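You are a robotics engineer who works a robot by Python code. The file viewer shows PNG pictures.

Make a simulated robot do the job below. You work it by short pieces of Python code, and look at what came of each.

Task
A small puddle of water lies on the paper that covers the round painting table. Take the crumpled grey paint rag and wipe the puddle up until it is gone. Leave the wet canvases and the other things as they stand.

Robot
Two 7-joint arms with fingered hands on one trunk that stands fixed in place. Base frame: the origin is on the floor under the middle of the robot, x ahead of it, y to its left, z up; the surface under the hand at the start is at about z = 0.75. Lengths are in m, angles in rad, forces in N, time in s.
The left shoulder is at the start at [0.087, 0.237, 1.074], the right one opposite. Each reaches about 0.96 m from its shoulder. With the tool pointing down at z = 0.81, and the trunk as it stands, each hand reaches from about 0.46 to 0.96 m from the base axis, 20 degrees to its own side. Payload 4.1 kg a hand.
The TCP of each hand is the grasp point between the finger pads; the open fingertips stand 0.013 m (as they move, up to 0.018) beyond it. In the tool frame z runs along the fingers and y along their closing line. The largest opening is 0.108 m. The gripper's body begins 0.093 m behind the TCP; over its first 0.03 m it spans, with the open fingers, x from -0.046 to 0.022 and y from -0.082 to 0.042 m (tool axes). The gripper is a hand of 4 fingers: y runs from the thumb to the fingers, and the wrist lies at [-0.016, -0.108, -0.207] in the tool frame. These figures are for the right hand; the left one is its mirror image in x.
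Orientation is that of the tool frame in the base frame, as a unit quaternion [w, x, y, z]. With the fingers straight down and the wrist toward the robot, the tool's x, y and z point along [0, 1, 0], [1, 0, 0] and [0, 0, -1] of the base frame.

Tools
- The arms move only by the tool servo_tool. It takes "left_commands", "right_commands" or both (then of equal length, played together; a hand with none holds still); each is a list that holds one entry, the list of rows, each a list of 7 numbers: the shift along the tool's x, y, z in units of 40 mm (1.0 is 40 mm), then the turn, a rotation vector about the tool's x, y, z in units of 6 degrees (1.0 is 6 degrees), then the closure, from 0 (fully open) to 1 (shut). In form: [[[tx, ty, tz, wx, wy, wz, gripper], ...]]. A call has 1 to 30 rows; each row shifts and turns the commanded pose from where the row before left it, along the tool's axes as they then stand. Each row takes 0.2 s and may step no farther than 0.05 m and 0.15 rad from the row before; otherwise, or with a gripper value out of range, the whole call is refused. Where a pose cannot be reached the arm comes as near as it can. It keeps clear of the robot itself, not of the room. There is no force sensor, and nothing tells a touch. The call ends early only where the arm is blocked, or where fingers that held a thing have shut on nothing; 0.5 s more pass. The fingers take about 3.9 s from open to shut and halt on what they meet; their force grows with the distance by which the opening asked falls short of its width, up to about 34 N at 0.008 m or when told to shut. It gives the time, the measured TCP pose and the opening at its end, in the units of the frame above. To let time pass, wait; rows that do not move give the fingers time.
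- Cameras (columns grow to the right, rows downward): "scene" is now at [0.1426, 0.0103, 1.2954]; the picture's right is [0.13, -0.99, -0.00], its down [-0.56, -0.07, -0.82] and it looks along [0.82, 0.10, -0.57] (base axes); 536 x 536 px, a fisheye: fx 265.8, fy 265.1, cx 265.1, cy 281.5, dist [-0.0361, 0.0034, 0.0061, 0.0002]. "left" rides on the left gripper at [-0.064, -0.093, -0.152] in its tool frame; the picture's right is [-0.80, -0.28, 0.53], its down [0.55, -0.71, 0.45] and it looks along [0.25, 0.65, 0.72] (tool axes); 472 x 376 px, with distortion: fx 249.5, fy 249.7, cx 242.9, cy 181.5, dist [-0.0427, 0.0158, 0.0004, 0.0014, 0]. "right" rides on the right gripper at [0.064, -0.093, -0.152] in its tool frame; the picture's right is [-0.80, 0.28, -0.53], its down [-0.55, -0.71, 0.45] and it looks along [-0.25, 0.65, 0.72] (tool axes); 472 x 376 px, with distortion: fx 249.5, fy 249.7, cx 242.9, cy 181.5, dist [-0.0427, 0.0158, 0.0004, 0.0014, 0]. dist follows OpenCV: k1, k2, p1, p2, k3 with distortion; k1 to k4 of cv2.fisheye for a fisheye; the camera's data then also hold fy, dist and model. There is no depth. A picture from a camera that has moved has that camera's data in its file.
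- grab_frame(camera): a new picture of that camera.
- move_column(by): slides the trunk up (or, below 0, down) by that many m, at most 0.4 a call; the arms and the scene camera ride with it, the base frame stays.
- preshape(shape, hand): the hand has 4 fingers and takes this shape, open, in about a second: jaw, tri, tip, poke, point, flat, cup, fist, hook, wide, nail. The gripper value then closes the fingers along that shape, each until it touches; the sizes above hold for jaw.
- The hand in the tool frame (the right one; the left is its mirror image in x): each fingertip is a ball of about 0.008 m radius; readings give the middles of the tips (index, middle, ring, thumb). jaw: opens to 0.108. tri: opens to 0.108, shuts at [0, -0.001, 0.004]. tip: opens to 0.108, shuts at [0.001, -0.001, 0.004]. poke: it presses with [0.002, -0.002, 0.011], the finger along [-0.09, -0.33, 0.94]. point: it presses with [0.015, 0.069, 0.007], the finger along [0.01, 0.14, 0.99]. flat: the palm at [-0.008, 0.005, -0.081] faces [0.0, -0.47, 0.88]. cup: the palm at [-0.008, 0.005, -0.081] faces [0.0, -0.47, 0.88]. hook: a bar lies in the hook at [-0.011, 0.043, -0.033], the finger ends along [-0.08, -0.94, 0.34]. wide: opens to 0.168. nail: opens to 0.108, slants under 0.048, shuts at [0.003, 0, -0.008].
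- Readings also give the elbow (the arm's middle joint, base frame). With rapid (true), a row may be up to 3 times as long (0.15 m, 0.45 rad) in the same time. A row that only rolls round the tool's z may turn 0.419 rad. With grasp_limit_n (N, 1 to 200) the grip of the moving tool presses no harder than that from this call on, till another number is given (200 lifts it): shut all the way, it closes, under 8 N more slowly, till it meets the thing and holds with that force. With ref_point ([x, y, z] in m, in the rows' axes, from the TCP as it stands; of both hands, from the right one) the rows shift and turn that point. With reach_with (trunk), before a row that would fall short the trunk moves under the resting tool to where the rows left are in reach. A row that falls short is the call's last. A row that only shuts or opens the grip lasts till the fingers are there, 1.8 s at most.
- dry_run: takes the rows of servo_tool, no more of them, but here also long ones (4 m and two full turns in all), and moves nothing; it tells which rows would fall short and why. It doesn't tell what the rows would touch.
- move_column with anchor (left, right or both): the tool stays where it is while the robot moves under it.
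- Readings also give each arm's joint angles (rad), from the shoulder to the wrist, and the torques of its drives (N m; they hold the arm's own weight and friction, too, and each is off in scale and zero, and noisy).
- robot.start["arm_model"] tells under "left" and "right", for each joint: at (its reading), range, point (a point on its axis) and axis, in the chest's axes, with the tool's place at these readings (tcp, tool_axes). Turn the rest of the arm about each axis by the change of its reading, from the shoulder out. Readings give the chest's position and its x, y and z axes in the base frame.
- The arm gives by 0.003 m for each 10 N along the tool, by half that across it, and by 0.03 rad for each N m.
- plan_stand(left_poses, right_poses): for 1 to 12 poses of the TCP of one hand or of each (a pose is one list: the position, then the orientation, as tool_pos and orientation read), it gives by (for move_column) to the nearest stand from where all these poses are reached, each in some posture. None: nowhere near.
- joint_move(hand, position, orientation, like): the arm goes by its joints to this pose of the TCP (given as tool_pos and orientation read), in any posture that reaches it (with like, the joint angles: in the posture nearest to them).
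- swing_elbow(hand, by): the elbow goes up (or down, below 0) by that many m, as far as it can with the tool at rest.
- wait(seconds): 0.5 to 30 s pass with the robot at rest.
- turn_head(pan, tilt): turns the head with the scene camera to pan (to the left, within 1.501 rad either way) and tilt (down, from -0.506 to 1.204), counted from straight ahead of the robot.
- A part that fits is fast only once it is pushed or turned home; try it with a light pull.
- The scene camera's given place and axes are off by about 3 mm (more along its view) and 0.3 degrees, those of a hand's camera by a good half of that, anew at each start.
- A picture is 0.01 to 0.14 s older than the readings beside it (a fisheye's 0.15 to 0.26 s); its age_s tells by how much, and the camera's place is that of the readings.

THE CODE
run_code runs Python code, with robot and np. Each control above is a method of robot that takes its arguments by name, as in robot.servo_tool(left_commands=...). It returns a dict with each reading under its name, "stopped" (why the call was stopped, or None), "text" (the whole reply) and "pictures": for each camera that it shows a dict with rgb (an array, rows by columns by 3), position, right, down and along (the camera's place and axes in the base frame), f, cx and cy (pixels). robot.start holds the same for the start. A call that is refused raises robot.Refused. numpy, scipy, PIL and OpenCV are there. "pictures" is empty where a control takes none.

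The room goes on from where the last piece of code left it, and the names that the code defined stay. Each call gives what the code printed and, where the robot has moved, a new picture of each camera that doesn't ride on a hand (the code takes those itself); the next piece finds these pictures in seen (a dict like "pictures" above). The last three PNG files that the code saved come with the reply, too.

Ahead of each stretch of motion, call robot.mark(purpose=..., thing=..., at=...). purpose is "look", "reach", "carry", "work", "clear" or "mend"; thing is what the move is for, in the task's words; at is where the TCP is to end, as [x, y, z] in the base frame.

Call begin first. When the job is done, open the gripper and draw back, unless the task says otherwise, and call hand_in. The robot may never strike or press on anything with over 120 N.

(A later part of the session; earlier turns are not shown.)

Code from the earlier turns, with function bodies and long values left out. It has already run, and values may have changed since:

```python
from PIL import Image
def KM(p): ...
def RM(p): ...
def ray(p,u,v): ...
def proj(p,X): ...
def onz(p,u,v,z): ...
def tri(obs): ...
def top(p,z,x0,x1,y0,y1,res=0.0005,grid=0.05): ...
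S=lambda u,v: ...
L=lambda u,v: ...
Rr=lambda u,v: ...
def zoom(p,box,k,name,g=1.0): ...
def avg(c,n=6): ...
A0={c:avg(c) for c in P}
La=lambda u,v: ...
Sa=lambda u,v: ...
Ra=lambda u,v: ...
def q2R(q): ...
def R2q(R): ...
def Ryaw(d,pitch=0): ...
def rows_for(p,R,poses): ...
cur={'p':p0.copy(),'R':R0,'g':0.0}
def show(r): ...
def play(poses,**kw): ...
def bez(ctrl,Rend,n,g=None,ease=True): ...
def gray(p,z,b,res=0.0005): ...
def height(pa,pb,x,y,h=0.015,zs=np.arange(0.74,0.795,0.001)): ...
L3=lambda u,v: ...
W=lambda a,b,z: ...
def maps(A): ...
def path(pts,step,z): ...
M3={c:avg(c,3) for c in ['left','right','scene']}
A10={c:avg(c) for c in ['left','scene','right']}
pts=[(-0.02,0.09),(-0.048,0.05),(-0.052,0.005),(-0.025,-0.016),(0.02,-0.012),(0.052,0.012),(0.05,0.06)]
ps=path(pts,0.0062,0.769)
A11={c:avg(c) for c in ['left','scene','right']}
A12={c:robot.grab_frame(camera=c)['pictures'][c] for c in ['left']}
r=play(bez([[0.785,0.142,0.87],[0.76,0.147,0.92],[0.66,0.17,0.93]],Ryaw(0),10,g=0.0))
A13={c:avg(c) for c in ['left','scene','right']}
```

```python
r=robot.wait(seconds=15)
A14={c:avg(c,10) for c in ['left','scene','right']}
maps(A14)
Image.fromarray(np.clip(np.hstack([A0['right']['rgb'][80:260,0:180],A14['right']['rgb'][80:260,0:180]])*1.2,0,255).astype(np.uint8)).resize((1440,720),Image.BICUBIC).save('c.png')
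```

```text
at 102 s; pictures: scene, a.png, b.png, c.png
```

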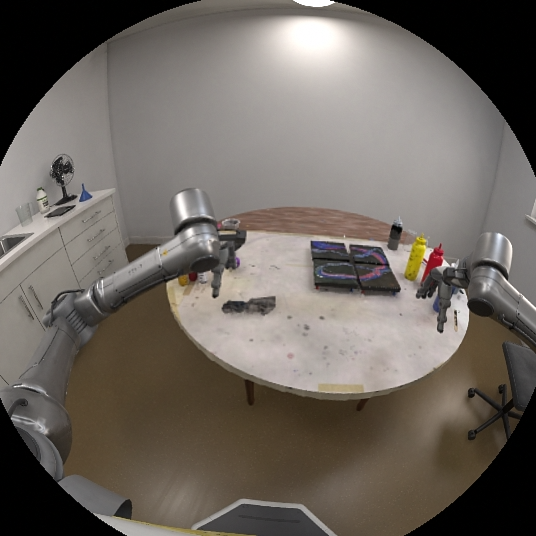

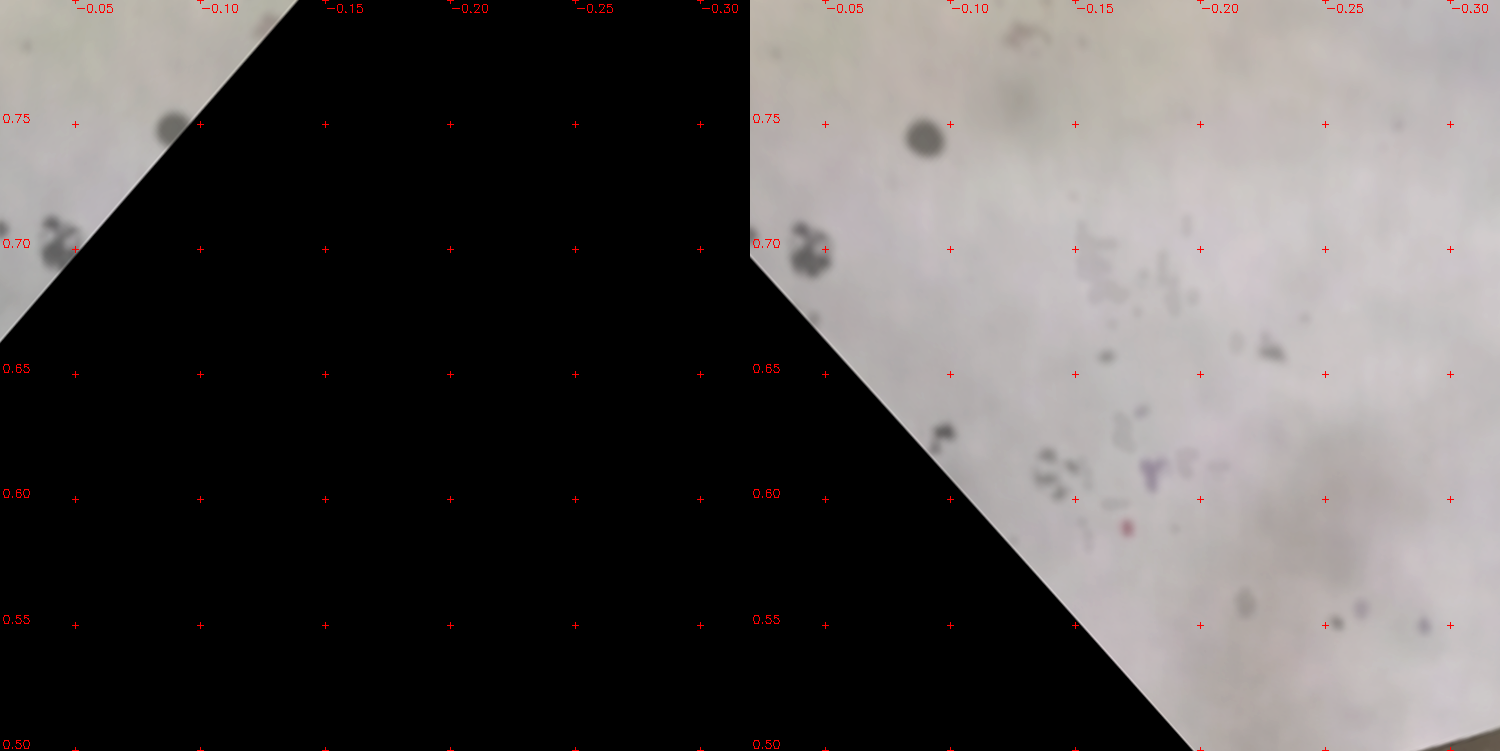

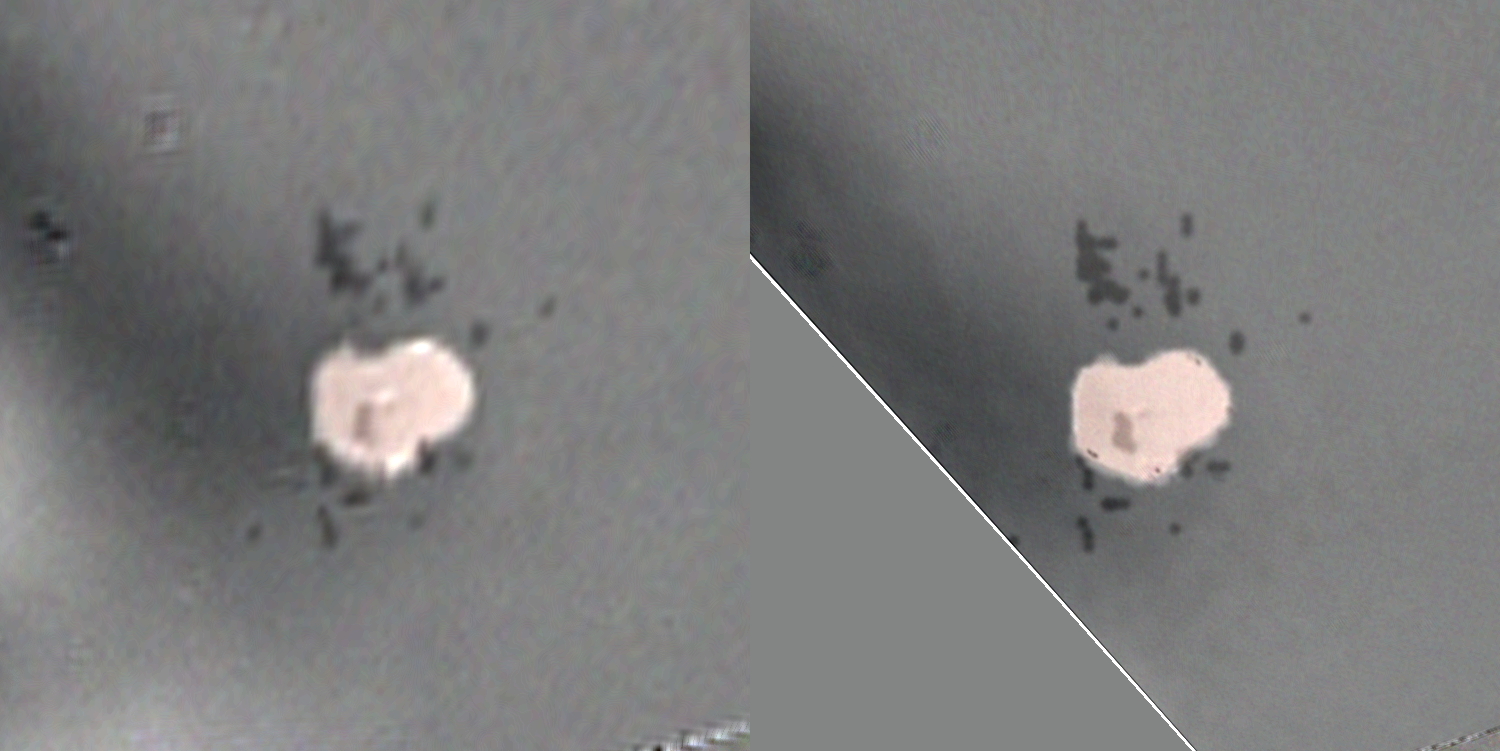

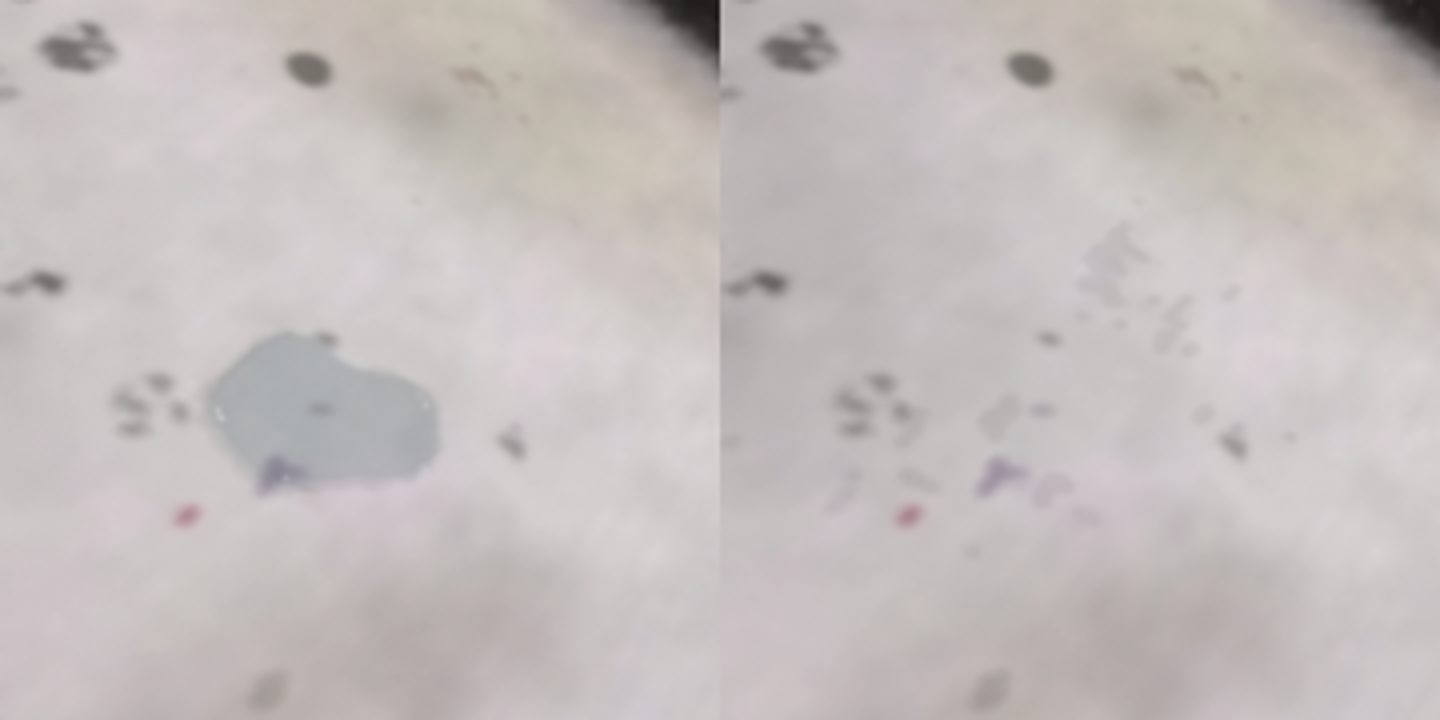

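Request:
hand_in()

```text
Handed in.
```

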